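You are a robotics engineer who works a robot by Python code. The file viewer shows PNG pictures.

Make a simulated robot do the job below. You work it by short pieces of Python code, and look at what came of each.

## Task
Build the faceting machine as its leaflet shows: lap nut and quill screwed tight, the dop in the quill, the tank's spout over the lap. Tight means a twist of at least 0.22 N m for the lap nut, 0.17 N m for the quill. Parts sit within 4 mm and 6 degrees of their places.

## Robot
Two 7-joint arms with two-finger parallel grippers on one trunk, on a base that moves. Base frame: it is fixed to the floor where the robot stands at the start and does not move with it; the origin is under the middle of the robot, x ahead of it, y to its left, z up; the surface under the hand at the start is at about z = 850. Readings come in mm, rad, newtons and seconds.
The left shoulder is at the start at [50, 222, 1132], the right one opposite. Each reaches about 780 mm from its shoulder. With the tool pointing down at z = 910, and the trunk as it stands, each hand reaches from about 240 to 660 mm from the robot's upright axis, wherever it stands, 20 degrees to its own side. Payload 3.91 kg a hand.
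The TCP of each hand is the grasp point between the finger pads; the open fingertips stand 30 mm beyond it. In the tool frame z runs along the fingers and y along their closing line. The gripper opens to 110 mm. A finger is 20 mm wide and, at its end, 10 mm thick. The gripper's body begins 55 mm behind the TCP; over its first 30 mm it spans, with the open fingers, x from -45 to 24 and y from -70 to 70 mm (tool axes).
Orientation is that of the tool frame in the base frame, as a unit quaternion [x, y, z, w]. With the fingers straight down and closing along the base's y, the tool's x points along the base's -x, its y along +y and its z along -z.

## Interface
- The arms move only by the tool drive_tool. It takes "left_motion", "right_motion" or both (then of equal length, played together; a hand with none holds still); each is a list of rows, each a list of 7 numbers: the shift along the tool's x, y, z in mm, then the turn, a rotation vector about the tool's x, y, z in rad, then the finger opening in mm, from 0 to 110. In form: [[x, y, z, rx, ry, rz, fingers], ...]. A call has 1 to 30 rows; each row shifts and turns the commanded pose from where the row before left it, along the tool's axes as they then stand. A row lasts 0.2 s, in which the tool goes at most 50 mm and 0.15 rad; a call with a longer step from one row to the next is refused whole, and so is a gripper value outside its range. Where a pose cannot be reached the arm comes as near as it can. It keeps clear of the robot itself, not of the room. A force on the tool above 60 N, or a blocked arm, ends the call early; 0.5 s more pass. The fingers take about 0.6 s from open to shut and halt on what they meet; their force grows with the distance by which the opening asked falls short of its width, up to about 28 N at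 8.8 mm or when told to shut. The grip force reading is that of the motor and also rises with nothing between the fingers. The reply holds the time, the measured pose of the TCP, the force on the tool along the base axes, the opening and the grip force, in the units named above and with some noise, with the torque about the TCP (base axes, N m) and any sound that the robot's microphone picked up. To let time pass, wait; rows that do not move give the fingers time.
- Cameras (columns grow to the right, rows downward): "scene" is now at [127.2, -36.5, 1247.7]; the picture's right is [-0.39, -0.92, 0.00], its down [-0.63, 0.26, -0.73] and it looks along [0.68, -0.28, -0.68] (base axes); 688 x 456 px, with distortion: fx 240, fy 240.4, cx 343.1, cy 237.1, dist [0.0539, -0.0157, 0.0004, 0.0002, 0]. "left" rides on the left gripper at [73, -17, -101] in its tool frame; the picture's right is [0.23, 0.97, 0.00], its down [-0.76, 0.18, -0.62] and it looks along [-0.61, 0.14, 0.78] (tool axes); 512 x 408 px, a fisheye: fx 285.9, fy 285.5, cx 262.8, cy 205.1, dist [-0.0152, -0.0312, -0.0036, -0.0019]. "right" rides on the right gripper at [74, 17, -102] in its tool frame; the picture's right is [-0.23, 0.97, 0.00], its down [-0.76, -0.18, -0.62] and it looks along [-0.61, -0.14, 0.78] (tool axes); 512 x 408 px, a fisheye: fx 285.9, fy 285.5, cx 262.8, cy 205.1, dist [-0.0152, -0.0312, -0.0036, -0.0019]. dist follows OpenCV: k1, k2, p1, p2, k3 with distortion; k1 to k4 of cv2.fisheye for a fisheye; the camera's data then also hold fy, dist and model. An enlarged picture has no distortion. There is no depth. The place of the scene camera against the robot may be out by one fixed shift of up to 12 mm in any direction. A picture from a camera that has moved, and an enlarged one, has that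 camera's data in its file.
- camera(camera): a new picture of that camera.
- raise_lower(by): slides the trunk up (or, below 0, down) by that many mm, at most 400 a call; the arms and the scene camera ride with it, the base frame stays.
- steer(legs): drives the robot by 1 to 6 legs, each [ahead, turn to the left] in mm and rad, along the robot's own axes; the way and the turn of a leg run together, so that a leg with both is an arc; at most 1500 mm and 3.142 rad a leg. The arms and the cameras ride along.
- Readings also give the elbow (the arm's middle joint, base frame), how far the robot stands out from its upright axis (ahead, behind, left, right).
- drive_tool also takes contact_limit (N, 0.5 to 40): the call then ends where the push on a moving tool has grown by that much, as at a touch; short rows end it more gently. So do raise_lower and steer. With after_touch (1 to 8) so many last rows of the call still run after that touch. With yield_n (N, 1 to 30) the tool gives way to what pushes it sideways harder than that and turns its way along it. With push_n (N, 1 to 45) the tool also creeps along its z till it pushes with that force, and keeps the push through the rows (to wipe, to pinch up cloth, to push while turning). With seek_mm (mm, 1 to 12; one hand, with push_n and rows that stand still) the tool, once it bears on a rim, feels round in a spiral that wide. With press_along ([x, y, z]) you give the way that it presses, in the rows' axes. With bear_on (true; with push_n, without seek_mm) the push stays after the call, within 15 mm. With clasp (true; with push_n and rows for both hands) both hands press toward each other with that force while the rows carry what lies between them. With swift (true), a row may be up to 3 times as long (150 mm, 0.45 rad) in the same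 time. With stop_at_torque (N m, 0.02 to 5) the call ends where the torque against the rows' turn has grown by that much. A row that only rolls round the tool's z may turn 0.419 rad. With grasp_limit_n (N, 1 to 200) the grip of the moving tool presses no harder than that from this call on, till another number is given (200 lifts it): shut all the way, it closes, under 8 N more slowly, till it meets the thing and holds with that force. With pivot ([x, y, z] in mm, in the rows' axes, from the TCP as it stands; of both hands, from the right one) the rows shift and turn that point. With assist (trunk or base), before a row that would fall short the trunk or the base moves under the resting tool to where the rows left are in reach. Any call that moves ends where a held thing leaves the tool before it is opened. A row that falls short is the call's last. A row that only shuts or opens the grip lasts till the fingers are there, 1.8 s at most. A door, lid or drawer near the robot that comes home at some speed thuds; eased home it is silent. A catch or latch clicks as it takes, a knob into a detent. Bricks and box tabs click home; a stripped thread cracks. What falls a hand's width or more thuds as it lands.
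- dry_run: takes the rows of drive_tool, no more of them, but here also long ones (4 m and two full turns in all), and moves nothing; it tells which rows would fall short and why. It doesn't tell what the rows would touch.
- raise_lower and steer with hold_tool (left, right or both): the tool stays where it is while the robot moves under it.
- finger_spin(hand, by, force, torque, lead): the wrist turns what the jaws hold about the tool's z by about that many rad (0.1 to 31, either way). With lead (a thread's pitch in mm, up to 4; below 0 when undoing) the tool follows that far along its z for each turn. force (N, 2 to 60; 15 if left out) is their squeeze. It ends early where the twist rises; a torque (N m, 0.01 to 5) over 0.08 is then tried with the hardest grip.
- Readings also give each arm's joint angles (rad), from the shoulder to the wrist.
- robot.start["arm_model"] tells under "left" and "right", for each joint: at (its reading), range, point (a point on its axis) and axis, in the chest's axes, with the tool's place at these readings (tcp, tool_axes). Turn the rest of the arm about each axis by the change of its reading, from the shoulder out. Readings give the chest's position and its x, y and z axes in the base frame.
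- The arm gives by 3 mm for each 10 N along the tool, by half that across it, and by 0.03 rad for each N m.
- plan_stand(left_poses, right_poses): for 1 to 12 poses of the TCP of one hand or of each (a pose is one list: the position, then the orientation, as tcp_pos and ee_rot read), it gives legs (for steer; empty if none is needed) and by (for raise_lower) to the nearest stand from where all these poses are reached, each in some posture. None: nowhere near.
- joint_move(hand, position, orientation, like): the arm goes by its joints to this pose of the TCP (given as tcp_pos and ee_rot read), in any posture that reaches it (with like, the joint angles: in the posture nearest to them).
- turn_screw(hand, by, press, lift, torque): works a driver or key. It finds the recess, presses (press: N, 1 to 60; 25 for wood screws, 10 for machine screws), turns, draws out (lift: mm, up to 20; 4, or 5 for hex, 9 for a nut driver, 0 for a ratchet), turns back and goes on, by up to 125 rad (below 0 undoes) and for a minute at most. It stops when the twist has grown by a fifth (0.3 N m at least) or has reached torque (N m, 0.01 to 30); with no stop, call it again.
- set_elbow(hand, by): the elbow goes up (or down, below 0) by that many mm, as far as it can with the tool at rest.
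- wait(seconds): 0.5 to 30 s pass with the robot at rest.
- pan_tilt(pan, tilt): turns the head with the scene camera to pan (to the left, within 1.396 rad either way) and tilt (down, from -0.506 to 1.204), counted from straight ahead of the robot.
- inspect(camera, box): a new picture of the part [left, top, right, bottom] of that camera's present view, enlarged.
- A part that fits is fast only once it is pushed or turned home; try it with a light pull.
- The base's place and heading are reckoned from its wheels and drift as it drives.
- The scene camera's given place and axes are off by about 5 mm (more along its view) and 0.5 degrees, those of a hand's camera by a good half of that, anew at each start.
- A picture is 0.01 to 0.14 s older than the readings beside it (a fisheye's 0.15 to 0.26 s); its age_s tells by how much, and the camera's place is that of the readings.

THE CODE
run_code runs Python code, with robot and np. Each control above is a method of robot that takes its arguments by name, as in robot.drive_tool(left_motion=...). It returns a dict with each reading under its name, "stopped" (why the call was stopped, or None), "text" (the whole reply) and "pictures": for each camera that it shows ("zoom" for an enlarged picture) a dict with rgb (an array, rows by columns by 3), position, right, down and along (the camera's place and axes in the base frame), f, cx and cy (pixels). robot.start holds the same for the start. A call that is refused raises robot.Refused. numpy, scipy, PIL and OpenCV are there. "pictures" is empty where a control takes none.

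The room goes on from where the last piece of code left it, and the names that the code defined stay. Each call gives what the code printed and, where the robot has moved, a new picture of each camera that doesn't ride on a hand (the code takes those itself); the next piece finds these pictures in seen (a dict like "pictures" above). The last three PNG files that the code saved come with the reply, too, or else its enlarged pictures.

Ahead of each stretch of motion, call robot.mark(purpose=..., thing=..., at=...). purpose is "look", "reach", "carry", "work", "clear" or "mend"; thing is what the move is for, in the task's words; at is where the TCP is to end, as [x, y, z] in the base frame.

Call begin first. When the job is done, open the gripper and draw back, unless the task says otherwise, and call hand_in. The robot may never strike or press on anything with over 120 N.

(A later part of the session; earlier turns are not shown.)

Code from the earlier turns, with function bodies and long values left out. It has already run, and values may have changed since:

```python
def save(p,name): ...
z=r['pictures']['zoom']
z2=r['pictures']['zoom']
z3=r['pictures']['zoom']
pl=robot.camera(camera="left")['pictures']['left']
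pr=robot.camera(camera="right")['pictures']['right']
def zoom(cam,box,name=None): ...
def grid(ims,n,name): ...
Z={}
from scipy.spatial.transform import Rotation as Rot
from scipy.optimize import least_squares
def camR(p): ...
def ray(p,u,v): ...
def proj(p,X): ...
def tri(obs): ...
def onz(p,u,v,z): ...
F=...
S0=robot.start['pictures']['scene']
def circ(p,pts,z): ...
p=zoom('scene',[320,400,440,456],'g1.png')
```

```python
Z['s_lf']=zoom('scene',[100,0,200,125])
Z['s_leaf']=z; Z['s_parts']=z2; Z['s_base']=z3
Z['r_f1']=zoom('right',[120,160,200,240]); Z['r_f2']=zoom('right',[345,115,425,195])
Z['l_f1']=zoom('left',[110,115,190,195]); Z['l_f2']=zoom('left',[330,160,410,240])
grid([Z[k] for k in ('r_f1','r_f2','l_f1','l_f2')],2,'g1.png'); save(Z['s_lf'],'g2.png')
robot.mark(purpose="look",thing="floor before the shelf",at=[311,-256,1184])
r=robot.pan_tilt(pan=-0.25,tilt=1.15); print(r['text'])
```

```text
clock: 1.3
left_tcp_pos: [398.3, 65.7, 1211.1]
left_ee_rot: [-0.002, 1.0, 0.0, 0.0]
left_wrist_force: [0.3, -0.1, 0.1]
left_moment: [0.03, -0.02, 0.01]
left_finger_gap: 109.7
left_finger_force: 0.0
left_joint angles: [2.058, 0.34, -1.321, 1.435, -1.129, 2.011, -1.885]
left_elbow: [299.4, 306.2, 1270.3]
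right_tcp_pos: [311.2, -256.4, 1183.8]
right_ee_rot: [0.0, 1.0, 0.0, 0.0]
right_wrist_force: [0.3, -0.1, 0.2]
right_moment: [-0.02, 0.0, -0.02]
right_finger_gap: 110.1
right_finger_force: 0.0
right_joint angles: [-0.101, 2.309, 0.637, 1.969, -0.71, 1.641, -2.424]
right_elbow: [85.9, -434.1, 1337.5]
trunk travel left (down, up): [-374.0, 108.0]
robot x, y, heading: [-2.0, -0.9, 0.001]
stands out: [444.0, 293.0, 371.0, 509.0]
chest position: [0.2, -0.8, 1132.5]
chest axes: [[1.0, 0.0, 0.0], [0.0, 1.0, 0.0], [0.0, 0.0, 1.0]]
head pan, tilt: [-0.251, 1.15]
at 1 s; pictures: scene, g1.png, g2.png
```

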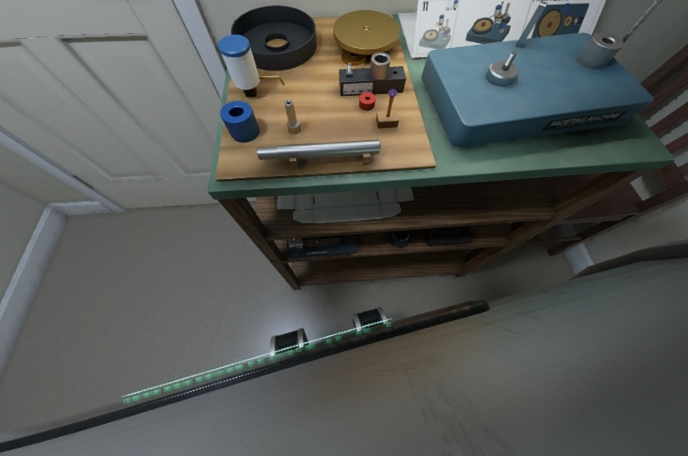

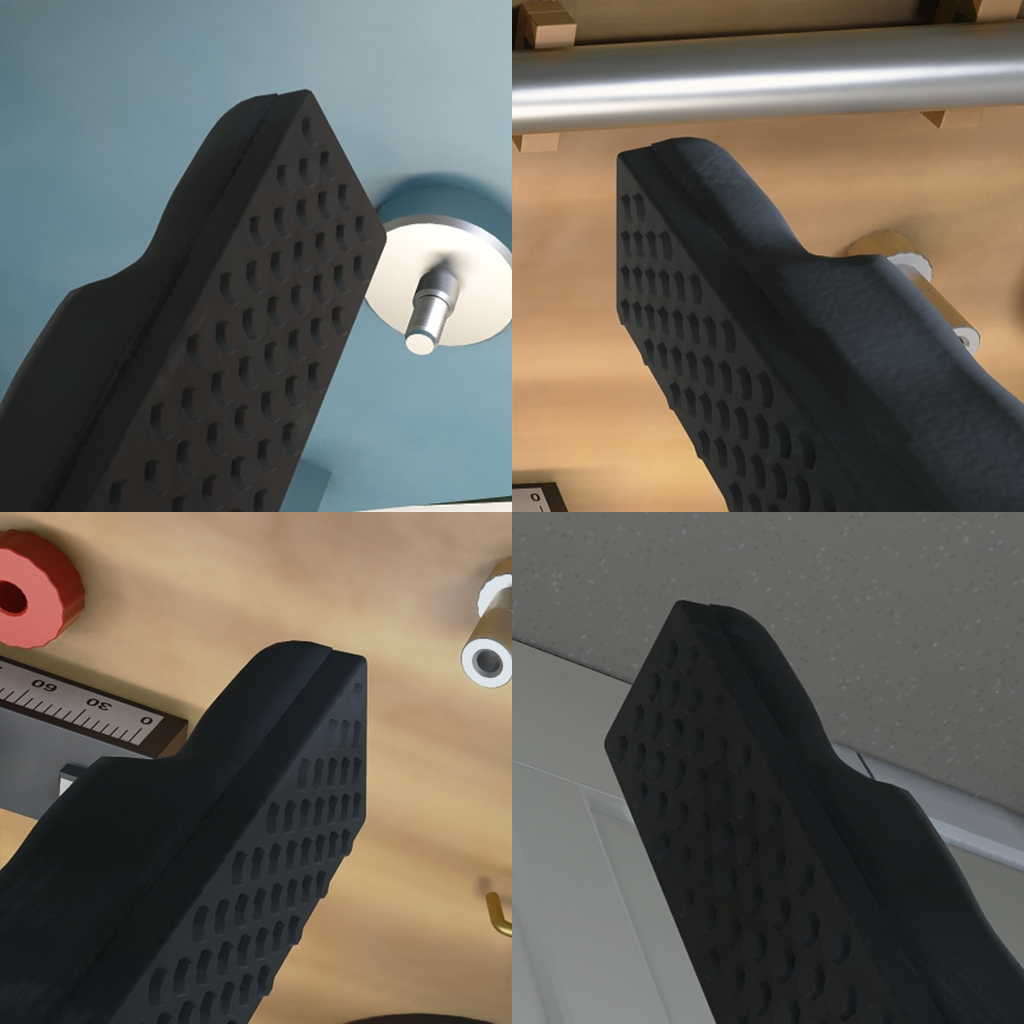

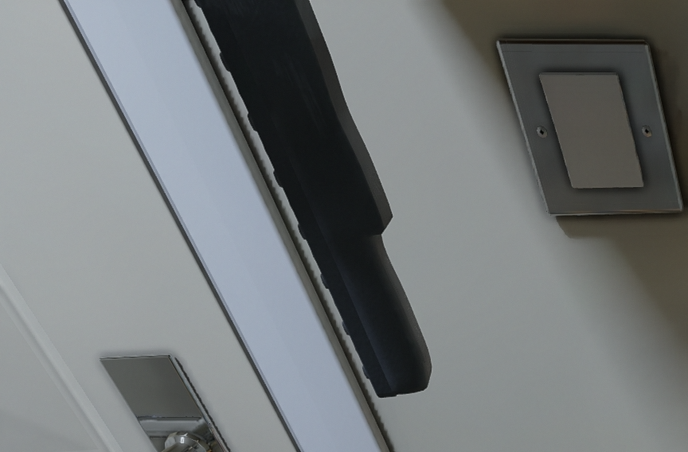

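```python
S1=seen['scene']; print(S1['position'],S1['along'])
w=zoom('scene',[260,295,400,365],'g1.png')
for n,(u,v,zz) in dict(wl=(288,333,60),wr=(368,310,60),wl2=(288,333,150),wr2=(368,310,150),footL=(294,290,0),footR=(460,277,0),tl=(209,186,840),tr=(672,157,840)).items(): print(n,onz(S1,u,v,zz))
print(tri([(p,335,351),(S1,381,307)]))
Z['s1_pan']=zoom('scene',[222,0,325,75]); Z['s1_lap']=zoom('scene',[322,5,415,100]); Z['s1_spin']=zoom('scene',[475,15,550,90]); Z['s1_sock']=zoom('scene',[570,0,670,75]); Z['s1_col']=zoom('scene',[212,90,310,150]); Z['s1_mast']=zoom('scene',[250,120,400,175]); Z['s1_tank']=zoom('scene',[210,30,295,100]); Z['s1_head']=zoom('scene',[330,50,415,135])
grid([Z[k] for k in ('s1_pan','s1_lap','s1_spin','s1_sock')],2,'g2.png')
AM=robot.start['arm_model']
def fk(hand,q,full=False):
    m=AM[hand]; R=np.eye(3); t=np.zeros(3); pts=[];axs=[]
    for i in range(7):
        a=np.array(m['axis'][i]); a=a/np.linalg.norm(a); p_=np.array(m['point'][i])
        pts.append(R@p_+t); axs.append(R@a)
        Ri=Rot.from_rotvec(a*(q[i]-m['at'][i])).as_matrix()
        t=R@(p_-Ri@p_)+t; R=R@Ri
    P=R@np.array(m['tcp'])+t; T=R@np.array(m['tool_axes']).T
    return (P,T,np.array(pts),np.array(axs)) if full else (P,T)
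for h in ('left','right'):
    P,T,pts,axs=fk(h,np.zeros(7),True); print(h,P,'\n',T,'\n',np.c_[pts,axs])
```

```text
[ 103.9  -16.4 1214.9] [ 0.4  -0.1  -0.91]
wl [215.05 207.31  60.  ]
wr [ 219.41 -164.75   60.  ]
wl2 [206.39 189.88 150.  ]
wr2 [ 210.41 -153.18  150.  ]
footL [410.35 159.85   0.  ]
footR [ 267.19 -673.72    0.  ]
tl [429.03 157.47 840.  ]
tr [ 272.93 -707.51  840.  ]
(array([ 174.47, -145.28,  504.51]), array([1.02, 1.02]))
left [  50.02  222.18 -775.66] 
 [[-1.  0. -0.]
 [ 0.  1. -0.]
 [ 0. -0. -1.]] 
 [[  50.    157.8     0.      0.     -1.      0.  ]
 [  50.    222.2     0.      1.      0.     -0.  ]
 [  49.96  222.28  -89.3     0.      0.      1.  ]
 [  69.95  222.28 -297.63   -0.     -1.      0.  ]
 [  49.94  222.27 -389.83    0.      0.      1.  ]
 [  49.95  222.27 -585.66    0.     -1.      0.  ]
 [  50.    222.28 -640.66    0.      0.      1.  ]]
right [  50.1  -222.06 -775.7 ] 
 [[-1.  0.  0.]
 [ 0.  1. -0.]
 [-0. -0. -1.]] 
 [[  50.   -157.8     0.      0.     -1.      0.  ]
 [  50.   -222.2     0.     -1.      0.      0.  ]
 [  50.03 -222.15  -89.28   -0.      0.     -1.  ]
 [  69.99 -222.18 -297.67   -0.     -1.     -0.  ]
 [  50.08 -222.17 -389.87   -0.      0.     -1.  ]
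 [  50.03 -222.16 -585.7    -0.     -1.     -0.  ]
 [  50.07 -222.1  -640.7     0.     -0.     -1.  ]]
at 1 s; pictures: g1.png, g2.png
```

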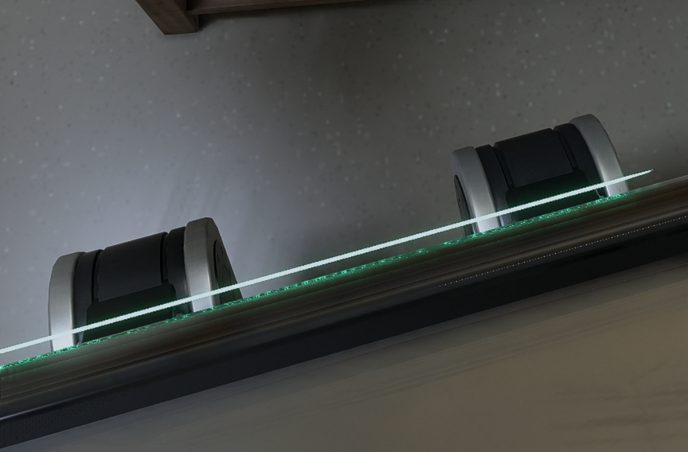

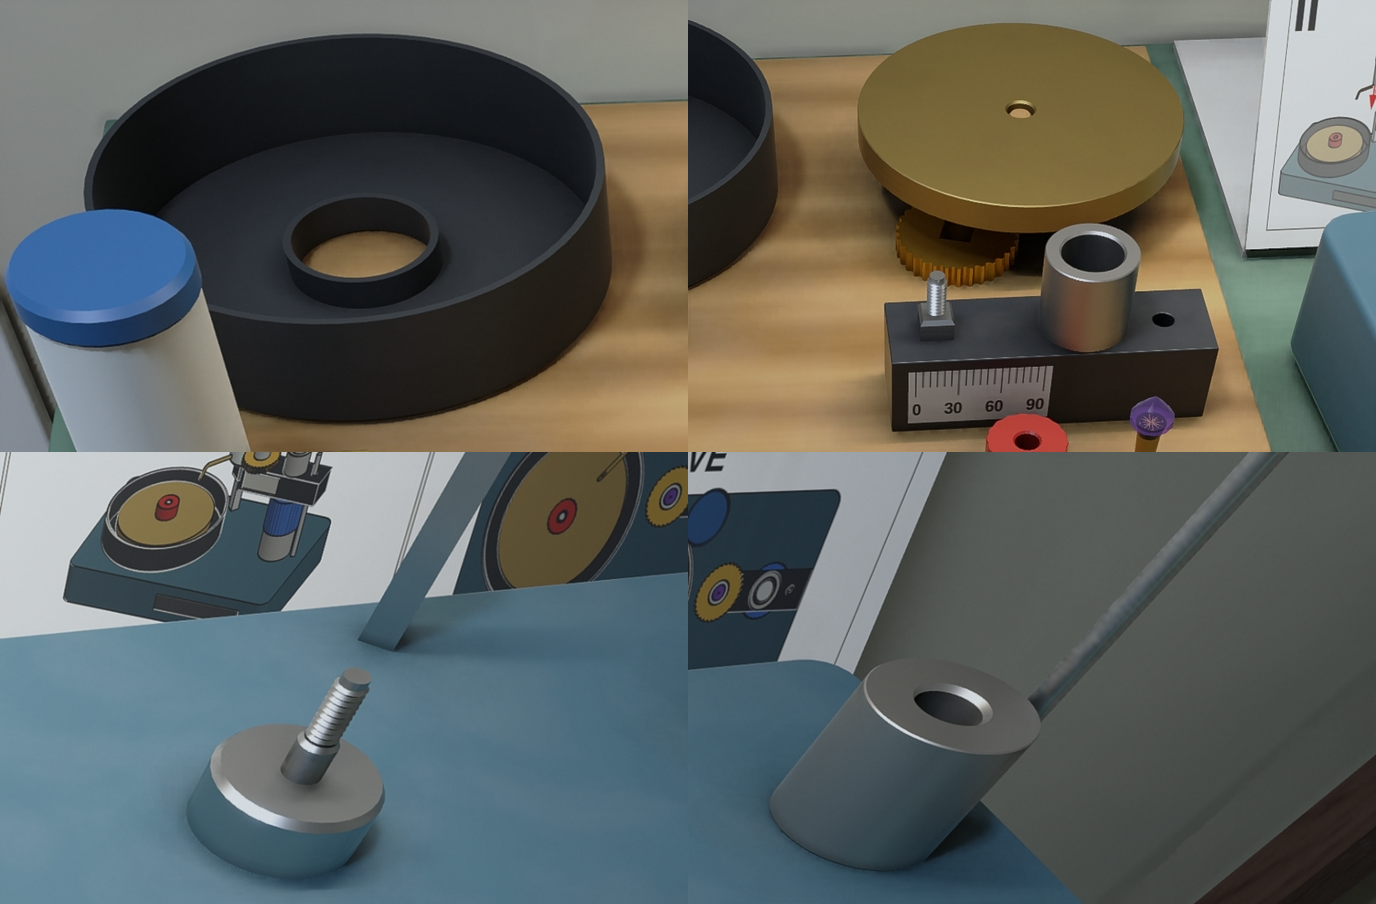

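```python
print(tri([(p,335,351),(w,595,114)]), tri([(p,312,363),(w,571,119)]))
LO=np.array([r_[0] for r_ in AM['left']['range']]);HI=np.array([r_[1] for r_ in AM['left']['range']])
def _rot(a,t):
    c,s=np.cos(t),np.sin(t)
    if a==0: return np.array([[1,0,0],[0,c,-s],[0,s,c]])
    if a==1: return np.array([[c,0,s],[0,1,0],[-s,0,c]])
    return np.array([[c,-s,0],[s,c,0],[0,0,1]])
T0=np.diag([-1.,1,-1])
def ik_all(hand,P,T,n=48):
    """analytic IK over swivel; P,T in chest frame. returns list (margin,q,elbow)"""
    sg=1 if hand=='left' else -1
    S=np.array([50,sg*222.2,0]); W=P-190*T[:,2]; d=W-S; L=np.linalg.norm(d)
    a=np.hypot(297.65,20); b=np.hypot(288.03,20); c=(L*L-a*a-b*b)/(2*a*b)
    if abs(c)>1: return []
    q4=np.arccos(c)+np.arctan2(20,297.65)+np.arctan2(20,288.03)
    e0=np.array([20,0,-297.65]); R4=_rot(1,-q4); w0=e0+R4@np.array([-20,0,-288.03])
    ax=np.cross(w0,d); Ra=Rot.from_rotvec(ax/np.linalg.norm(ax)*np.arctan2(np.linalg.norm(ax),w0@d)).as_matrix()
    out=[]
    Rs=Rot.from_rotvec(np.outer(np.linspace(0,2*np.pi,n,endpoint=False),d/L)).as_matrix()@Ra
    E=Rot.from_matrix(Rs).as_euler('YXZ')
    Rw=np.transpose(Rs@R4,(0,2,1))@T@T0.T
    E2=Rot.from_matrix(Rw).as_euler('ZYZ')
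    wrap=lambda x:(x+np.pi)%(2*np.pi)-np.pi
    for i in range(n):
        for e in (E[i],np.array([E[i][0]+np.pi,np.pi-E[i][1],E[i][2]+np.pi])):
            for g in (E2[i],np.array([E2[i][0]+np.pi,-E2[i][1],E2[i][2]+np.pi])):
                q=wrap(np.array([-e[0],sg*e[1],sg*e[2],q4,sg*g[0],-g[1],sg*g[2]]))
                m=min((q-LO).min(),(HI-q).min())
                if m>-0.3: out.append((m,q,S+Rs[i]@e0))
    out.sort(key=lambda x:-x[0]); return out
for h in ('left','right'):
    P,T=fk(h,AM[h]['at']); s=ik_all(h,P,T,360); b=min(s,key=lambda x:np.linalg.norm(x[1]-AM[h]['at'])); print(b, s[0])
def ori(az,tilt,camtop=False):
    """tool pointing toward azimuth az (deg), tilted from vertical by tilt; closing line level; camera under/behind unless camtop"""
    T=_rot(2,np.radians(az))@_rot(1,-np.radians(tilt))@T0
    return T@_rot(2,np.pi) if camtop else T
def test(stand,zc,hand,pt,T,tip=15,pos6=None):
    u,v,hd=stand; Rz=_rot(2,-np.radians(hd))
    P=Rz@(np.array(pt,float)-tip*T[:,2]-np.array([u,v,zc])); TT=Rz@T
    sg=1 if hand=='left' else -1
    L=np.linalg.norm(P-190*TT[:,2]-np.array([50,sg*222.2,0]))
    s=[x for x in ik_all(hand,P,TT) if x[2][2]+zc>1000 or x[2][0]+u<300]
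    if pos6 is not None: s=[x for x in s if (x[1][5]>0)==pos6]
    return L,(s[0] if s else None)
poses=[('pan pick','left',(710,110,865),ori(0,0)),('pan place','left',(480,-295,915),ori(-30,0)),
('nut pick','right',(578,-92,862),ori(0,0)),('nut place','right',(565,-346,940),ori(0,0)),
('mast pick','left',(435,-15,880),ori(90,30)),('mast pick ct','left',(435,-15,880),ori(90,30,True)),
('mast place','left',(588,-535,1040),ori(-65,60,True)),('mast place cb','left',(588,-535,1040),ori(-65,60)),
('col pick','left',(516,157,880),ori(-40,60,True)),('col top','left',(588,-535,1190),ori(-65,60,True)),('col place','left',(588,-535,970),ori(-65,60,True)),
('head pick','left',(630,-100,865),ori(-90,55,True)),('head top','left',(585,-515,1175),ori(-88,55,True)),('head place','left',(585,-515,1000),ori(-88,55,True)),
('gear pick','left',(746,-77,860),ori(-45,25,True)),('gear place','left',(585,-470,1030),ori(-45,25,True)),
('quill pick','right',(514,64,905),ori(0,0)),('quill place','right',(585,-470,1085),ori(0,0)),
('dop place','right',(585,-470,1150),ori(0,0)),
('tank pick','right',(614,151,930),ori(65,55,True)),('tank place','right',(669,-426,1030),ori(-68,55,True)),
('tank pick L','left',(614,151,930),ori(65,55,True)),('tank place L','left',(669,-426,1030),ori(-68,55,True))]
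for st,zc in (((135,-170,0),1132),((135,-170,0),1230)):
    print(st,zc)
    for n,h,pt,T in poses:
        L,s=test(st,zc,h,pt,T); print('  %-14s'%n,round(L),None if s is None else (round(s[0],2),s[1],s[2].round()))
```

```text
(array([ 173.16, -142.03,  526.29]), array([0.89, 0.89])) (array([ 177.91, -137.6 ,  475.42]), array([0.73, 0.73]))
(np.float64(-0.007489064220092878), array([ 2.05,  0.34, -1.31,  1.44, -1.13,  2.01, -1.88]), array([302.18, 303.03, 137.35])) (np.float64(0.39388399844474264), array([ 2.57,  0.27, -2.09,  1.44, -0.62,  1.61, -2.22]), array([215.09, 285.87, 240.18]))
(np.float64(0.26282856570875657), array([-0.11,  2.3 ,  0.65,  1.97, -0.72,  1.65, -2.42]), array([  88.15, -435.55,  204.99])) (np.float64(0.3125182362985126), array([-0.18,  2.25,  0.75,  1.97,  2.38, -1.69,  0.78]), array([  99.38, -445.62,  191.41]))
(135, -170, 0) 1132
  pan pick       532 (np.float64(0.64), array([ 1.56,  0.6 , -1.8 ,  1.01,  1.69, -1.37,  0.4 ]), array([307., 373.,  -7.]))
  pan place      456 (np.float64(0.27), array([ 1.54, -0.13, -1.58,  1.5 ,  1.54, -1.57,  1.11]), array([342., 164., -10.]))
  nut pick       499 (np.float64(0.37), array([ 1.4 , -0.03, -1.56,  1.25,  1.4 , -1.53,  1.28]), array([ 342., -192.,  -51.]))
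  nut place      383 (np.float64(0.6), array([ 1.84,  0.76, -1.87,  1.86, -1.41,  1.41, -2.09]), array([ 272., -414.,   56.]))
  mast pick      311 (np.float64(0.35), array([ 1.82,  0.34, -2.09,  2.16, -1.51,  1.6 ,  0.17]), array([330., 306.,  60.]))
  mast pick ct   311 (np.float64(0.35), array([ 1.82,  0.34, -2.09,  2.16,  1.63, -1.6 ,  0.17]), array([330., 306.,  60.]))
  mast place     538 (np.float64(-0.04), array([ 1.63, -0.44, -1.6 ,  0.96,  1.2 , -0.57, -2.63]), array([310.,  76.,  14.]))
  mast place cb  538 (np.float64(-0.04), array([ 1.63, -0.44, -1.6 ,  0.96,  1.2 , -0.57,  0.52]), array([310.,  76.,  14.]))
  col pick       329 (np.float64(0.43), array([-0.2 ,  0.33,  0.66,  2.09,  1.33, -1.48,  2.24]), array([  10.,  330., -275.]))
  col top        561 (np.float64(-0.1), array([ 2.02, -0.5 , -1.55,  0.73,  1.8 , -0.69, -2.93]), array([276.,  61., 109.]))
  col place      541 (np.float64(-0.05), array([ 1.41, -0.45, -1.6 ,  0.93,  0.99, -0.53, -2.62]), array([306.,  75., -42.]))
  head pick      470 (np.float64(1.09), array([ 1.14,  0.73, -1.41,  1.42, -0.95,  0.91, -1.28]), array([266., 405., -95.]))
  head top       584 (np.float64(-0.18), array([ 1.96, -0.58, -1.57,  0.35,  2.44, -0.99,  2.47]), array([270.,  42.,  90.]))
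  head place     561 (np.float64(-0.03), array([ 1.53, -0.43, -1.56,  0.73,  2.  , -0.7 ,  2.54]), array([312.,  79., -11.]))
  gear pick      512 (np.float64(0.84), array([ 1.37,  0.44, -1.51,  1.16, -1.7 ,  1.04, -0.07]), array([323., 330., -56.]))
  gear place     578 (np.float64(-0.28), array([ 1.81, -0.68, -1.56,  0.49,  1.61, -1.26, -2.73]), array([262.,  19.,  52.]))
  quill pick     563 (np.float64(-0.19), array([ 1.51, -0.59, -1.58,  0.71,  1.52, -1.55,  1.31]), array([285., -39., -15.]))
  quill place    437 (np.float64(0.38), array([ 2.37,  0.88, -2.18,  1.6 ,  2.05, -1.61,  0.57]), array([ 199., -441.,  137.]))
  dop place      465 (np.float64(0.26), array([ 2.45,  0.8 , -2.16,  1.45, -1.02,  1.75, -2.62]), array([ 197., -425.,  162.]))
  tank pick      537 (np.float64(0.06), array([ 1.34, -0.34, -1.57,  0.97,  1.07, -0.58, -2.81]), array([ 317., -104.,  -63.]))
  tank place     439 (np.float64(0.28), array([ 2.08,  0.34, -2.25,  1.59, -1.81,  1.73,  2.27]), array([ 305., -307.,  129.]))
  tank pick L    372 (np.float64(0.24), array([ 1.84,  0.66, -2.21,  1.91,  0.96, -1.77, -0.73]), array([289., 392.,  54.]))
  tank place L   531 (np.float64(0.25), array([ 1.6 , -0.15, -1.55,  1.02, -1.53,  0.64, -0.02]), array([341., 157.,   8.]))
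(135, -170, 0) 1230
  pan pick       552 (np.float64(0.79), array([ 1.36,  0.51, -1.78,  0.83,  1.64, -1.22,  0.33]), array([313., 350., -61.]))
  pan place      469 (np.float64(0.27), array([ 1.23, -0.13, -1.59,  1.43,  1.24, -1.55,  1.05]), array([326., 163., -97.]))
  nut pick       521 (np.float64(0.33), array([ 1.2 , -0.08, -1.61,  1.1 ,  1.25, -1.4 ,  1.21]), array([ 325., -180., -106.]))
  nut place      392 (np.float64(0.68), array([ 1.6 ,  0.74, -1.89,  1.82,  1.52, -1.28,  1.08]), array([ 282., -409.,   -0.]))
  mast pick      348 (np.float64(0.4), array([ 1.53,  0.31, -2.17,  2.01, -1.78,  1.56,  0.2 ]), array([338., 297., -23.]))
  mast pick ct   348 (np.float64(0.4), array([ 1.53,  0.31, -2.17,  2.01,  1.36, -1.56,  0.2 ]), array([338., 297., -23.]))
  mast place     545 (np.float64(-0.06), array([ 1.29, -0.46, -1.54,  0.9 ,  0.89, -0.53, -2.69]), array([298.,  73., -72.]))
  mast place cb  545 (np.float64(-0.06), array([ 1.29, -0.46, -1.54,  0.9 ,  0.89, -0.53,  0.45]), array([298.,  73., -72.]))
  col pick       384 (np.float64(0.66), array([-0.3 ,  0.31,  0.54,  1.85,  1.36, -1.25,  1.96]), array([ -17.,  322., -273.]))
  col top        541 (np.float64(-0.05), array([ 1.73, -0.45, -1.53,  0.93,  1.33, -0.63, -2.71]), array([306.,  75.,  42.]))
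  col place      560 (np.float64(-0.1), array([ 1.13, -0.5 , -1.59,  0.74,  0.85, -0.4 , -2.77]), array([ 278.,   62., -107.]))
  head pick      509 (np.float64(1.01), array([ 0.98,  0.6 , -1.42,  1.18, -0.89,  0.88, -1.54]), array([ 265.,  375., -140.]))
  head top       565 (np.float64(-0.04), array([ 1.72, -0.45, -1.56,  0.69,  2.17, -0.77,  2.56]), array([307.,  76.,  40.]))
  head place     572 (np.float64(-0.08), array([ 1.28, -0.48, -1.53,  0.59,  1.92, -0.64,  2.33]), array([293.,  66., -73.]))
  gear pick      537 (np.float64(0.75), array([ 1.19,  0.35, -1.52,  0.97, -1.75,  0.88, -0.18]), array([ 317.,  305., -105.]))
  gear place     572 (np.float64(-0.25), array([ 1.52, -0.65, -1.54,  0.59,  1.29, -1.18, -2.65]), array([275.,  27., -12.]))
  quill pick     575 (np.float64(-0.25), array([ 1.23, -0.65, -1.59,  0.54,  1.27, -1.44,  1.21]), array([262., -26., -76.]))
  quill place    412 (np.float64(0.49), array([ 2.03,  1.  , -1.98,  1.72,  1.81, -1.52,  0.67]), array([ 212., -463.,   70.]))
  dop place      426 (np.float64(0.38), array([ 2.31,  0.91, -2.19,  1.65,  2.  , -1.55,  0.6 ]), array([ 202., -447.,  124.]))
  tank pick      561 (np.float64(-0.01), array([ 1.08, -0.41, -1.53,  0.74, -2.14,  0.44,  0.11]), array([ 284.,  -85., -124.]))
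  tank place     446 (np.float64(0.29), array([ 1.86,  0.32, -2.28,  1.55,  1.2 , -1.67, -0.73]), array([ 329., -300.,   70.]))
  tank pick L    405 (np.float64(0.38), array([ 0.25, -0.  , -0.17,  1.75, -0.87, -1.63, -2.06]), array([ 142.,  219., -284.]))
  tank place L   537 (np.float64(0.23), array([ 1.35, -0.17, -1.52,  0.97, -1.72,  0.56, -0.09]), array([333., 153., -63.]))
at 1 s; pictures: none, as the robot has not moved
```

```python
for u,v in [(130,402),(230,368),(330,336),(430,310),(490,303),(580,272),(680,243),(20,437)]:
    print((u,v),onz(S1,u,v,0),onz(S1,u,v,200))
print(tri([(S0,168,341),(S1,209,186),(pl,305,78),(pr,474,92)]), tri([(S0,594,254),(S1,672,157),(pr,47,120)]))
print('board',tri([(S0,180,324),(pl,293,89),(pr,472,106)]), tri([(S0,401,280),(pl,84,30),(pr,265,95)]))
def sim(legs,x=0,y=0,h=0):
    out=[]
    for a,t in legs:
        for i in range(50):
            h+=t/100; x+=a/50*np.cos(h); y+=a/50*np.sin(h); h+=t/100; out.append((x,y,h))
    return np.array(out)
TH=np.radians(-9.7)
legs=[[0,np.radians(-84)+TH],[100,0],[220,np.radians(84)]]
o=sim(legs,h=-TH); print(o[-1])
for c in [(180,150),(150,250),(165,280)]: print(c,(o[:,0]+c[0]*np.cos(o[:,2])-c[1]*np.sin(o[:,2])).max())
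grid([Z[k] for k in ('s1_col','s1_mast','s1_tank','s1_head')],2,'g2.png')
```

```text
(130, 402) [130.39 881.87   0.  ] [126.03 733.99 200.  ]
(230, 368) [146.76 483.91   0.  ] [139.7  401.55 200.  ]
(330, 336) [158.85  32.41   0.  ] [149.81  24.37 200.  ]
(430, 310) [ 153.05 -462.71    0.  ] [ 144.96 -389.24  200.  ]
(490, 303) [ 115.32 -754.82    0.  ] [ 113.44 -633.26  200.  ]
(580, 272) [  148.92 -1258.86     0.  ] [  141.5  -1054.32   200.  ]
(680, 243) [  160.1  -1854.66     0.  ] [  150.85 -1552.04   200.  ]
(20, 437) [ 115.33 1290.64    0.  ] [ 113.45 1075.47  200.  ]
(array([408.75, 146.26, 850.14]), array([11.62,  9.42,  8.43, 10.9 ])) (array([ 265.71, -690.05,  849.49]), array([2.93, 2.88, 0.45]))
board (array([433.54, 133.52, 847.44]), array([9.63, 8.89, 1.72])) (array([ 368.7 , -268.1 ,  841.11]), array([2.95, 5.36, 2.87]))
[ 159.7  -233.83   -0.  ]
(180, 150) 339.6965211071032
(150, 250) 339.93747627607445
(165, 280) 369.70970185538033
at 1 s; pictures: g2.png
```

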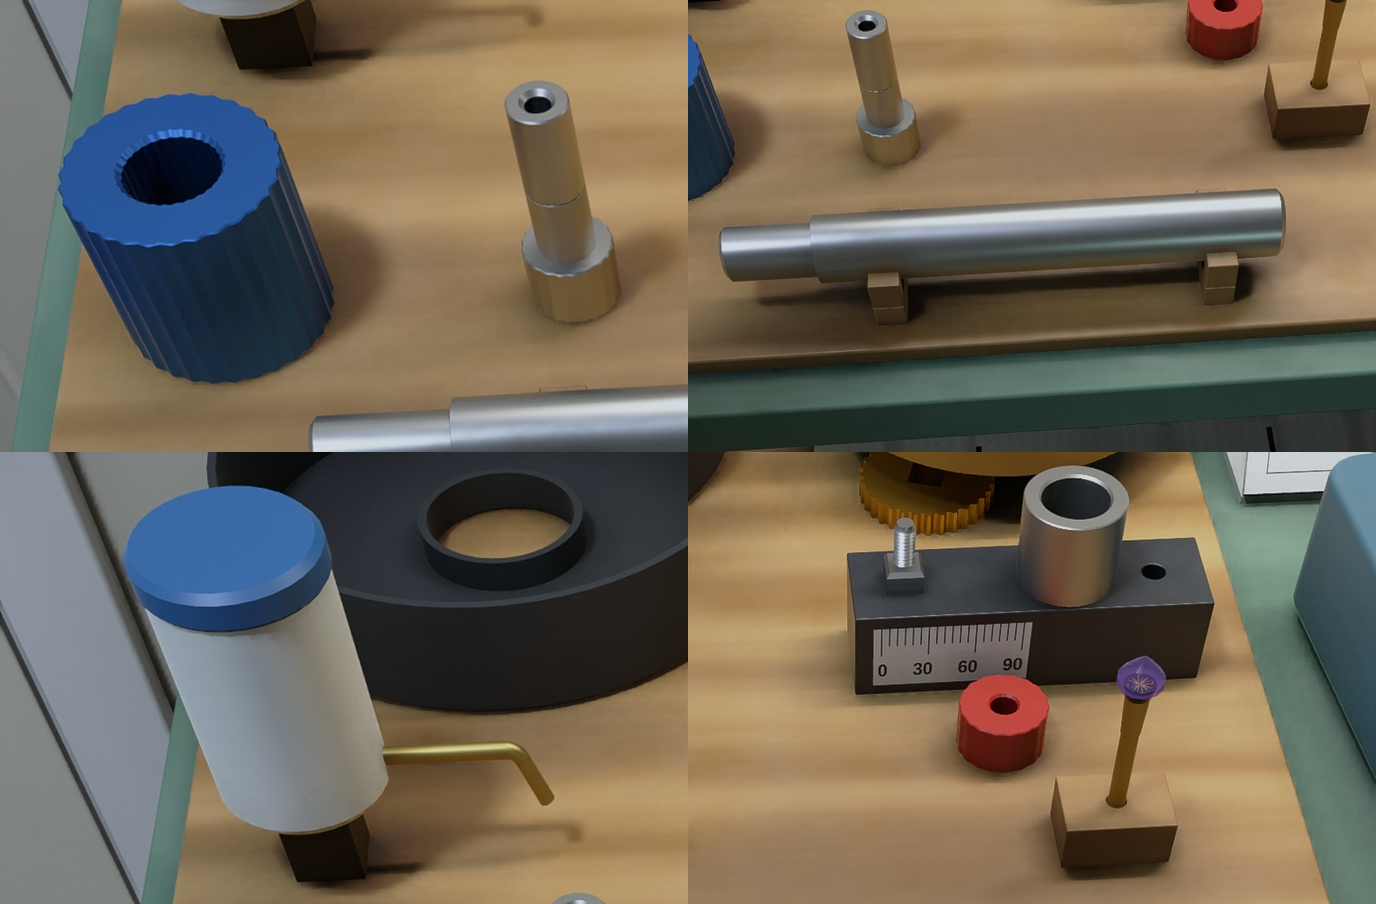

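```python
Z['S0']=S0;Z['S1']=S1
META={k:dict(cam={'s':'scene','S':'scene','l':'left','r':'right'}[k[0]],stand=0) for k in Z}
F['spin'].append(('l_spin',671-512,794-512))
F['leafBL']=[('s_lap',1316-688,287),('l_lap',80,142),('s1_lap',1247-688,249)]
F['postfoot']=[('s_spin',296,650-452),('l_spin',697-512,902-512),('s1_spin',358,641-452)]
F.pop('dop')
for k,o in dict(nut=('s1_head',1004.5-688,705-452),bush=('s1_head',1076-688,497.5-452),hhole=('s1_head',1153.5-688,571-452),stud=('s1_head',904.5-688,522.5-452),dophole=('s1_head',1116.5-688,801-452),hc1=('s1_head',1214-688,602-452),hc2=('s1_head',1196-688,538-452),hc3=('s1_head',853-688,618-452),hc4=('s1_head',847-688,553-452),hb1=('s1_head',1197-688,677-452),hb3=('s1_head',856-688,694-452),quill=('s1_col',537,103.5),collar=('s1_col',170,167),tank=('s1_tank',227,541-452),spout=('s1_tank',548,802-452),spin=('s1_spin',355,676-452),sock=('s1_sock',954-688,705-452)).items(): F[k].append(o)
def pose(r,h): return np.array(r[h+'_tcp_pos'],float),Rot.from_quat(r[h+'_ee_rot']).as_matrix()
# fingertip inner corners: (picture,u,v,hand,reading,sx,sy)
st=robot.start
FO=[('r_f1',309,88,'right',st,1,-1),('r_f1',388,236,'right',st,-1,-1),('r_f2',617-512,152,'right',st,1,1),('r_f2',617-512,317,'right',st,-1,1),
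('l_f1',367,655-512,'left',st,1,-1),('l_f1',367,819-512,'left',st,-1,-1),('l_f2',679-512,599-512,'left',st,1,1),('l_f2',603-512,745-512,'left',st,-1,1),
('s_rf',392,363,'right',st,1,-1),('s_rf',345,346,'right',st,-1,-1),('s_rf',137,411,'right',st,1,1),('s_lf',378,398,'left',st,1,-1)]
for k,u,v,h,r_,sx,sy in FO:
    P,T=pose(r_,h); print(k,(u,v),proj(Z[k],P+T@np.array([10*sx,sy*r_[h+'_finger_gap']/2,30])))
CAMS=['scene','left','right']
CAL={c:np.zeros(7) for c in CAMS}; CAL['shift']=np.zeros(3); STAND={0:np.zeros(3)}
def cor(p,cam,cal=None,hd=0.):
    cal=cal or CAL; c=cal[cam]; R=camR(p); q=dict(p)
    q['position']=np.array(p['position'])+R@c[:3]+(_rot(2,hd)@cal['shift'] if cam=='scene' else 0)
    R2=R@Rot.from_rotvec(c[3:6]).as_matrix(); q['right'],q['down'],q['along']=R2.T
    q['f']=p['f']*(1+c[6])
    if 'fy' in p: q['fy']=p['fy']*(1+c[6])
    return q
def BA(fs=1e-5,verbose=True):
    names=list(F); X0=np.array([tri([(Z[a],u,w) for a,u,w in F[k]])[0] for k in names])
    def un(x):
        cal={c:x[7*i:7*i+7] for i,c in enumerate(CAMS)}; cal['shift']=x[21:24]; return cal,x[24:27],x[27:].reshape(-1,3)
    def res(x):
        cal,fg,X=un(x); C={}; out=[]
        def g(k):
            if k not in C: C[k]=cor(Z[k],META[k]['cam'],cal)
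            return C[k]
        for n,Xi in zip(names,X):
            for k,u,v in F[n]: out+=list((proj(g(k),Xi)[0]-(u,v))/1.2)
        for k,u,v,h,r_,sx,sy in FO:
            P,T=pose(r_,h); out+=list((proj(g(k),P+T@np.array([(10+fg[0])*sx,sy*(r_[h+'_finger_gap']/2+fg[1]),30+fg[2]]))[0]-(u,v))/2.5)
        for c in CAMS:
            s=1 if c=='scene' else .6
            out+=list(cal[c][:3]/(4*s))+list(cal[c][3:6]/(0.007*s))+[cal[c][6]/fs]
        out+=list(cal['shift']/6)+list(fg/1.)
        return np.array(out)
    s=least_squares(res,np.r_[np.zeros(27),X0.ravel()],x_scale='jac'); cal,fg,X=un(s.x)
    print('cost',s.cost,len(s.fun),'fg',fg,'shift',cal['shift'])
    for c in CAMS: print(c,cal[c][:3],np.degrees(cal[c][3:6]),cal[c][6])
    if verbose:
        i=0
        for n,Xi in zip(names,X): m=2*len(F[n]); print(n,Xi,s.fun[i:i+m].round(1)); i+=m
        print(s.fun[i:i+2*len(FO)].round(1))
    return cal,dict(zip(names,X))
BA(verbose=False); cal,PT=BA(fs=0.02)
print(tri([(cor(p,'scene',cal),335,351),(cor(w,'scene',cal),595,114)]))
```

```text
r_f1 (309, 88) [[288.45  63.65]]
r_f1 (388, 236) [[373.32 223.26]]
r_f2 (105, 152) [[107.35 121.08]]
r_f2 (105, 317) [[107.3  293.62]]
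l_f1 (367, 143) [[347.6  107.61]]
l_f1 (367, 307) [[348.59 288.31]]
l_f2 (167, 87) [[197.15  61.23]]
l_f2 (91, 233) [[113.36 220.1 ]]
s_rf (392, 363) [[380.33 364.9 ]]
s_rf (345, 346) [[335.45 347.75]]
s_rf (137, 411) [[136.97 412.08]]
s_lf (378, 398) [[418.17 414.4 ]]
cost 32.1253011846197 187 fg [-0.23  0.56  1.07] shift [ 5.27 -4.48 -0.01]
scene [-1.46  3.45  6.41] [ 0.23  0.48 -0.12] 7.501765627350347e-08
left [ 0.   -0.78 -7.11] [0.36 0.18 0.07] -5.657022806163875e-08
right [-0.69 -2.98 -3.75] [-0.25 -0.03 -0.14] -8.42649189783935e-09
cost 28.6481553071955 187 fg [-0.31  0.16  0.67] shift [ 5.34 -3.8  -0.69]
scene [-0.92  2.98  4.26] [ 0.24  0.47 -0.12] 0.004277485773053362
left [-0.33 -0.76 -5.26] [0.35 0.28 0.09] -0.0063575692326240316
right [-0.83 -2.81 -2.7 ] [-0.22  0.02 -0.15] -0.0018447911123610989
nut [ 546.4  -186.82  869.88] [ 0.2  0.5  0.3  0.8  0.3 -0.3  0.3 -0.2]
bush [ 592.41 -223.55  912.05] [ 0.   0.6  0.5 -0.2 -0.3  0.8  0.4 -0.1]
hhole [ 587.23 -257.44  883.99] [-0.2  0.1  0.   0.2  0.2 -0.1  0.3 -0. ]
stud [ 603.73 -162.25  905.43] [-0.2  0.2  0.1  0.2  0.4  0. ]
dophole [ 488.14 -211.26  869.54] [-0.5  0.1 -0.2  0.2 -0.3 -0.2  0.   0.1]
quill [513.12 -26.77 912.45] [ 0.5 -0.1  0.7 -0.1 -0.  -0.2]
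collar [527.4   66.84 900.93] [-0.1 -0.6  0.3 -0.1  0.4  0.3  0.4  0.5]
tank [634.94  43.03 947.13] [ 0.5 -0.4 -1.7  0.  -1.6  0.8]
spin [ 494.49 -431.5   944.73] [ 0.   0.6  0.6  0.5 -0.5  0.4  0.4  0.5]
sock [ 491.24 -626.1   938.95] [ 0.6  0.6  0.1  0.2 -0.4 -0.4]
rod [ 490.22 -661.54 1042.26] [-0.5 -0.3 -0.4 -0.4]
hc1 [ 564.79 -273.65  883.56] [ 0.4 -0.5  0.2 -0.6  0.   0.5 -0.1  0.2]
hc2 [ 603.67 -280.83  883.05] [-0.1 -0.8 -0.2 -0.3  0.1 -0.2 -0.1  0.4]
hc3 [ 588.72 -139.54  882.99] [-1.3 -0.1  0.3  0.4  1.7  0.5]
hc4 [ 625.32 -145.71  884.27] [-0.5 -0.1 -0.4 -0.4  0.2 -0.1]
hb1 [ 564.49 -273.77  854.23] [-0.4  0.2 -0.9 -0.3  0.2 -0.5 -0.3 -0.7]
hb3 [ 587.24 -139.56  854.12] [-0.5  0.4 -0.5 -0.4  0.2 -0.6]
spout [625.19 -27.54 869.87] [ 0.4  0.8  0.7  0.1  0.2 -0.9]
leafBL [ 677.19 -338.11  850.66] [ 1.1 -0.9  0.2 -0.3 -1.4  0.4]
postfoot [ 577.79 -512.87  900.  ] [-0.1 -0.1  0.2 -0.1  0.2  0. ]
[-0.1 -0.1 -0.1  0.6  0.1  0.3 -0.1 -1.3 -0.1  0.  -0.4  0.7  0.1 -0.4  0.1 -0.2 -1.  -0.1 -0.4 -0.1  1.  -0.7 -0.5  0.4]
(array([ 184.11, -158.09,  483.05]), array([1.22, 1.22]))
at 1 s; pictures: none, as the robot has not moved
```

```python
cal,PT=BA(verbose=False); CAL.update(cal)
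c0=cor(S0,'scene');c1=cor(S1,'scene');cl=cor(pl,'left');cr=cor(pr,'right')
A_=tri([(c0,168,341),(c1,209,186),(cl,305,78),(cr,474,92)]); B_=tri([(c0,594,254),(c1,672,157),(cr,47,120)]); print(A_,B_)
d=A_[0]-B_[0]; TH=-np.arctan2(d[0],d[1]); print(np.degrees(TH), (_rot(2,-TH)@A_[0]))
for k in PT: print(k,_rot(2,-TH)@PT[k])
assert abs(np.degrees(TH)+9.7)<1 and (_rot(2,-TH)@A_[0])[0]>372
robot.mark(purpose="reach",thing="splash pan",at=[480,-260,1211])
r=robot.steer(legs=[[0,float(np.radians(-84)+TH)],[100,0],[215,float(np.radians(84))]]); print(r['text'])
r=robot.pan_tilt(pan=0,tilt=0.72)
```

```text
cost 32.1253011846197 187 fg [-0.23  0.56  1.07] shift [ 5.27 -4.48 -0.01]
scene [-1.46  3.45  6.41] [ 0.23  0.48 -0.12] 7.501765627350347e-08
left [ 0.   -0.78 -7.11] [0.36 0.18 0.07] -5.657022806163875e-08
right [-0.69 -2.98 -3.75] [-0.25 -0.03 -0.14] -8.42649189783935e-09
(array([402.86, 136.79, 857.9 ]), array([3.98, 7.16, 1.78, 9.57])) (array([ 265.85, -682.75,  857.51]), array([1.14, 4.13, 3.56]))
-9.4905237859788 [374.79 201.34 857.9 ]
nut [570.01 -94.43 869.64]
bush [ 621.4  -123.1   911.93]
hhole [ 621.91 -157.43  883.85]
stud [622.54 -60.71 905.26]
dophole [ 516.45 -128.18  869.35]
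quill [510.78  58.08 912.12]
collar [509.43 152.84 900.62]
tank [619.   146.98 947.16]
spin [ 558.56 -344.32  945.02]
sock [ 587.61 -537.07  939.11]
rod [ 592.56 -572.36 1042.45]
hc1 [ 602.4  -177.14  883.44]
hc2 [ 641.99 -177.81  882.93]
hc3 [604.02 -40.77 882.76]
hc4 [641.21 -40.82 884.04]
hb1 [ 602.2  -177.33  854.03]
hb3 [602.61 -41.03 853.82]
spout [621.18  75.83 869.9 ]
leafBL [ 724.11 -222.2   850.48]
postfoot [ 654.57 -411.27  900.09]
clock: 13.3
left_tcp_pos: [414.3, -406.5, 1212.1]
left_ee_rot: [0.3, 0.954, 0.0, 0.0]
left_wrist_force: [-0.8, -0.2, -0.2]
left_moment: [-0.03, -0.01, -0.01]
left_finger_gap: 109.7
left_finger_force: 0.0
left_joint angles: [2.058, 0.34, -1.319, 1.435, -1.129, 2.011, -1.885]
left_elbow: [473.8, -158.2, 1269.5]
right_tcp_pos: [159.8, -619.3, 1184.7]
right_ee_rot: [0.301, 0.954, 0.0, 0.0]
right_wrist_force: [0.2, 0.2, 0.1]
right_moment: [-0.02, 0.0, -0.02]
right_finger_gap: 110.1
right_finger_force: 0.1
right_joint angles: [-0.101, 2.307, 0.637, 1.967, -0.71, 1.642, -2.424]
right_elbow: [-125.9, -636.6, 1336.7]
trunk travel left (down, up): [-374.0, 108.0]
robot x, y, heading: [52.1, -228.8, -0.611]
stands out: [443.0, 293.0, 371.0, 509.0]
chest position: [50.5, -231.0, 1131.7]
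chest axes: [[0.819, -0.5739, 0.0], [0.5739, 0.819, 0.0], [0.0, 0.0, 1.0]]
head pan, tilt: [-0.251, 1.15]
stops so far: 1
stopped in leg 3: the robot was blocked (the scanner: something stands in the base's way); the commanded pose is now the measured one
at 15 s; pictures: scene
```

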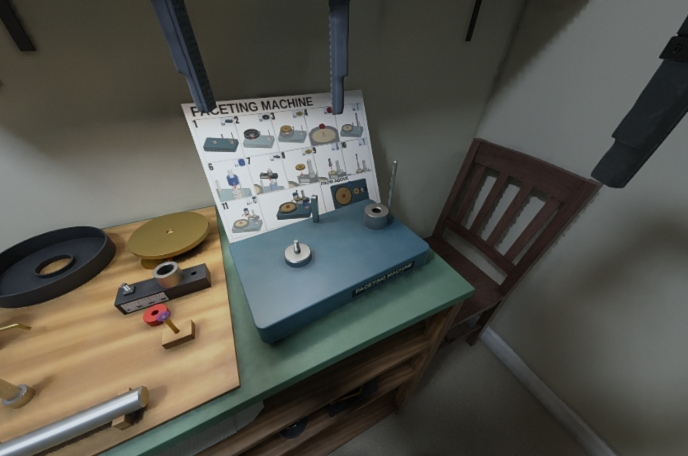

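```python
S2=seen['scene']; print(r['text'][-300:])
hd=r['robot x, y, heading'][2]
c2=cor(S2,'scene',hd=hd)
for k in ('spin','sock','rod','nut','bush'): print(k,proj(c2,PT[k]))
print(_rot(2,-TH)@onz(c2,475,288,850), _rot(2,-TH)@onz(c2,240,386,854))
zoom('scene',[175,80,395,250],'g1.png')
pl2=robot.camera(camera="left")['pictures']['left']; pr2=robot.camera(camera="right")['pictures']['right']; grid([pl2,pr2],2,'g2.png')
RT=_rot(2,TH)
def W(p_): return RT@np.array(p_,float)
def P7(P,T): return [float(x) for x in np.r_[P,Rot.from_matrix(T).as_quat()]]
for u in (700,760,820):
    o=robot.plan_stand(left_poses=[P7(W((u,-20,910)),RT@ori(0,0))],right_poses=[P7(W((u,-200,910)),RT@ori(0,0))]); print(u,o if o is None else o['text'])
```

```text
1336.7]
trunk travel left (down, up): [-374.0, 108.0]
robot x, y, heading: [52.1, -228.8, -0.611]
stands out: [443.0, 293.0, 371.0, 509.0]
chest position: [50.4, -231.0, 1131.7]
chest axes: [[0.819, -0.5739, 0.0], [0.5739, 0.819, 0.0], [0.0, 0.0, 1.0]]
head pan, tilt: [-0.002, 0.723]
stops so far: 1
spin [[290.7  239.36]]
sock [[371.52 208.74]]
rod [[390.03 159.91]]
nut [[150.94 310.38]]
bush [[161.03 267.65]]
[ 369.58 -653.02  850.  ] [ 390.5  -209.32  854.  ]
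700 legs: None
by: None
760 legs: None
by: None
820 legs: None
by: None
at 15 s; pictures: scene, g1.png, g2.png
```

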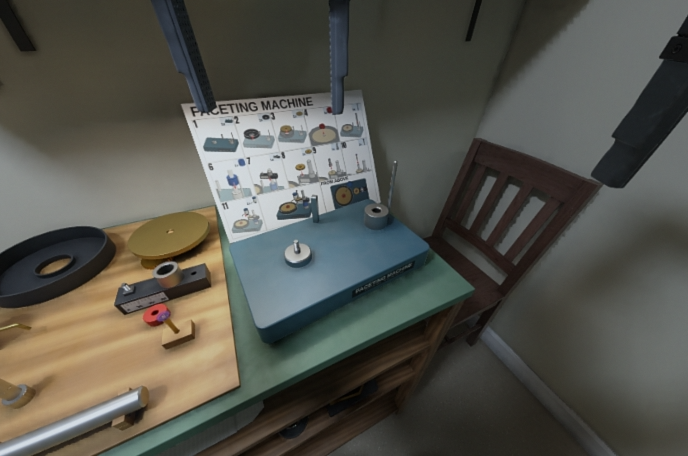

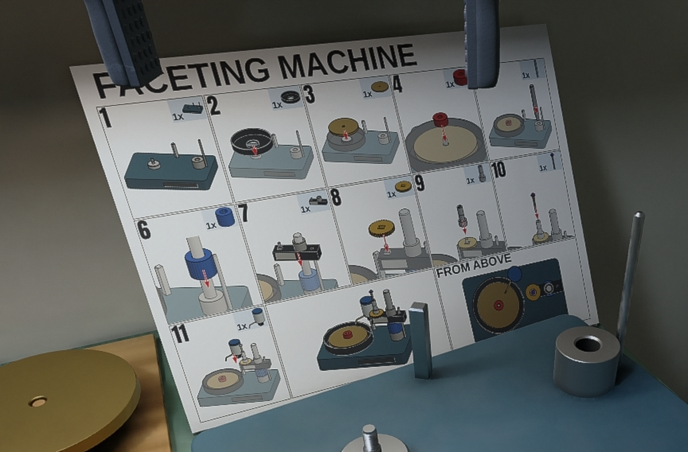

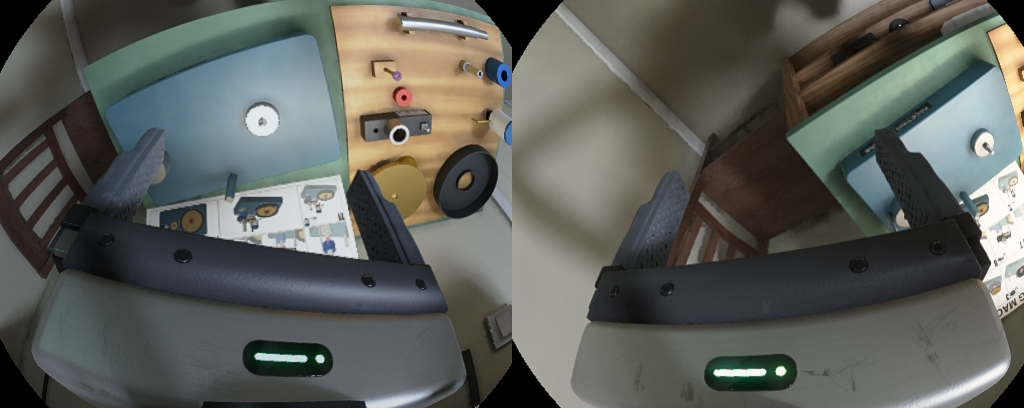

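```python
for u in (600,650,700,740,780,820,900):
    o=robot.plan_stand(left_poses=[P7(W((u,-20,910)),RT@ori(0,0))])
    if o['legs'] is not None:
        e=sim(o['legs'],*r['robot x, y, heading'])[-1] if len(o['legs']) else np.array(r['robot x, y, heading'])
        print(u,o['legs'],o['by'],RT.T@[e[0],e[1],0],np.degrees(e[2]-TH))
    else: print(u,None)
CUR=dict(stand=1,hd=hd); STAND[1]=np.zeros(3)
def view(p,cam,stand=None,hd=None,cal=None,stands=None):
    """camera corrected and expressed in the first stand's (map) frame"""
    stand=CUR['stand'] if stand is None else stand; hd=CUR['hd'] if hd is None else hd
    q=cor(p,cam,cal,hd); s=(stands or STAND)[stand]; Rz=_rot(2,s[2])
    q['position']=Rz@q['position']+np.array([s[0],s[1],0])
    for a in ('right','down','along'): q[a]=Rz@q[a]
    return q
def V(k,cal=None,stands=None): m=META[k]; return view(Z[k],m['cam'],m['stand'],m.get('hd',0.),cal,stands)
def keep(k,p,cam): Z[k]=p; META[k]=dict(cam=cam,stand=CUR['stand'],hd=CUR['hd']); return p
def zat(k,cam,X,size,full=None):
    full=full or robot.camera(camera=cam)['pictures'][cam]; q=view(full,cam)
    X=np.array(X,float); d=X-q['position']; d/=np.linalg.norm(d); a=np.cross(d,q['down']); a/=np.linalg.norm(a); b=np.cross(d,a)
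    uv=proj(q,[X+size/2*s for s in (a,-a,b,-b)]); H,Wd=full['rgb'].shape[:2]
    box=[max(0,uv[:,0].min()),max(0,uv[:,1].min()),min(Wd,uv[:,0].max()),min(H,uv[:,1].max())]
    return keep(k,zoom(cam,box),cam)
zat('l2_head','left',(585,-210,885),190); zat('l2_spin','left',(535,-470,925),170); zat('l2_lap','left',(730,-230,885),190); zat('l2_pan','left',(790,-30,880),220)
grid([Z[k] for k in ('l2_head','l2_spin','l2_lap','l2_pan')],2,'g1.png')
zat('s2_head','scene',(570,-210,885),170); zat('s2_spin','scene',(535,-480,930),150); zat('s2_sock','scene',(491,-650,980),170); zat('s2_lap','scene',(730,-230,885),170)
grid([Z[k] for k in ('s2_head','s2_spin','s2_sock','s2_lap')],2,'g2.png')
```

```text
600 [] 0.0 [  89.11 -217.08    0.  ] -25.5171974965145
650 [] 0.0 [  89.11 -217.08    0.  ] -25.5171974965145
700 [] 0.0 [  89.11 -217.08    0.  ] -25.5171974965145
740 [[0.0, -0.785], [-106.1, 0.0], [0.0, 0.262]] 0.0 [  53.69 -117.07    0.  ] -55.482890181855986
780 [[0.0, -0.785], [-106.1, 0.0], [0.0, 0.262]] 0.0 [  53.69 -117.07    0.  ] -55.482890181855986
820 [[0.0, -0.785], [-106.1, 0.0], [0.0, 0.262]] 0.0 [  53.69 -117.07    0.  ] -55.482890181855986
900 [[0.0, 1.405], [912.4, 0.0], [0.0, -2.976]] 0.0 [612.66 530.16   0.  ] -115.52886711156683
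at 15 s; pictures: scene, g1.png, g2.png
```

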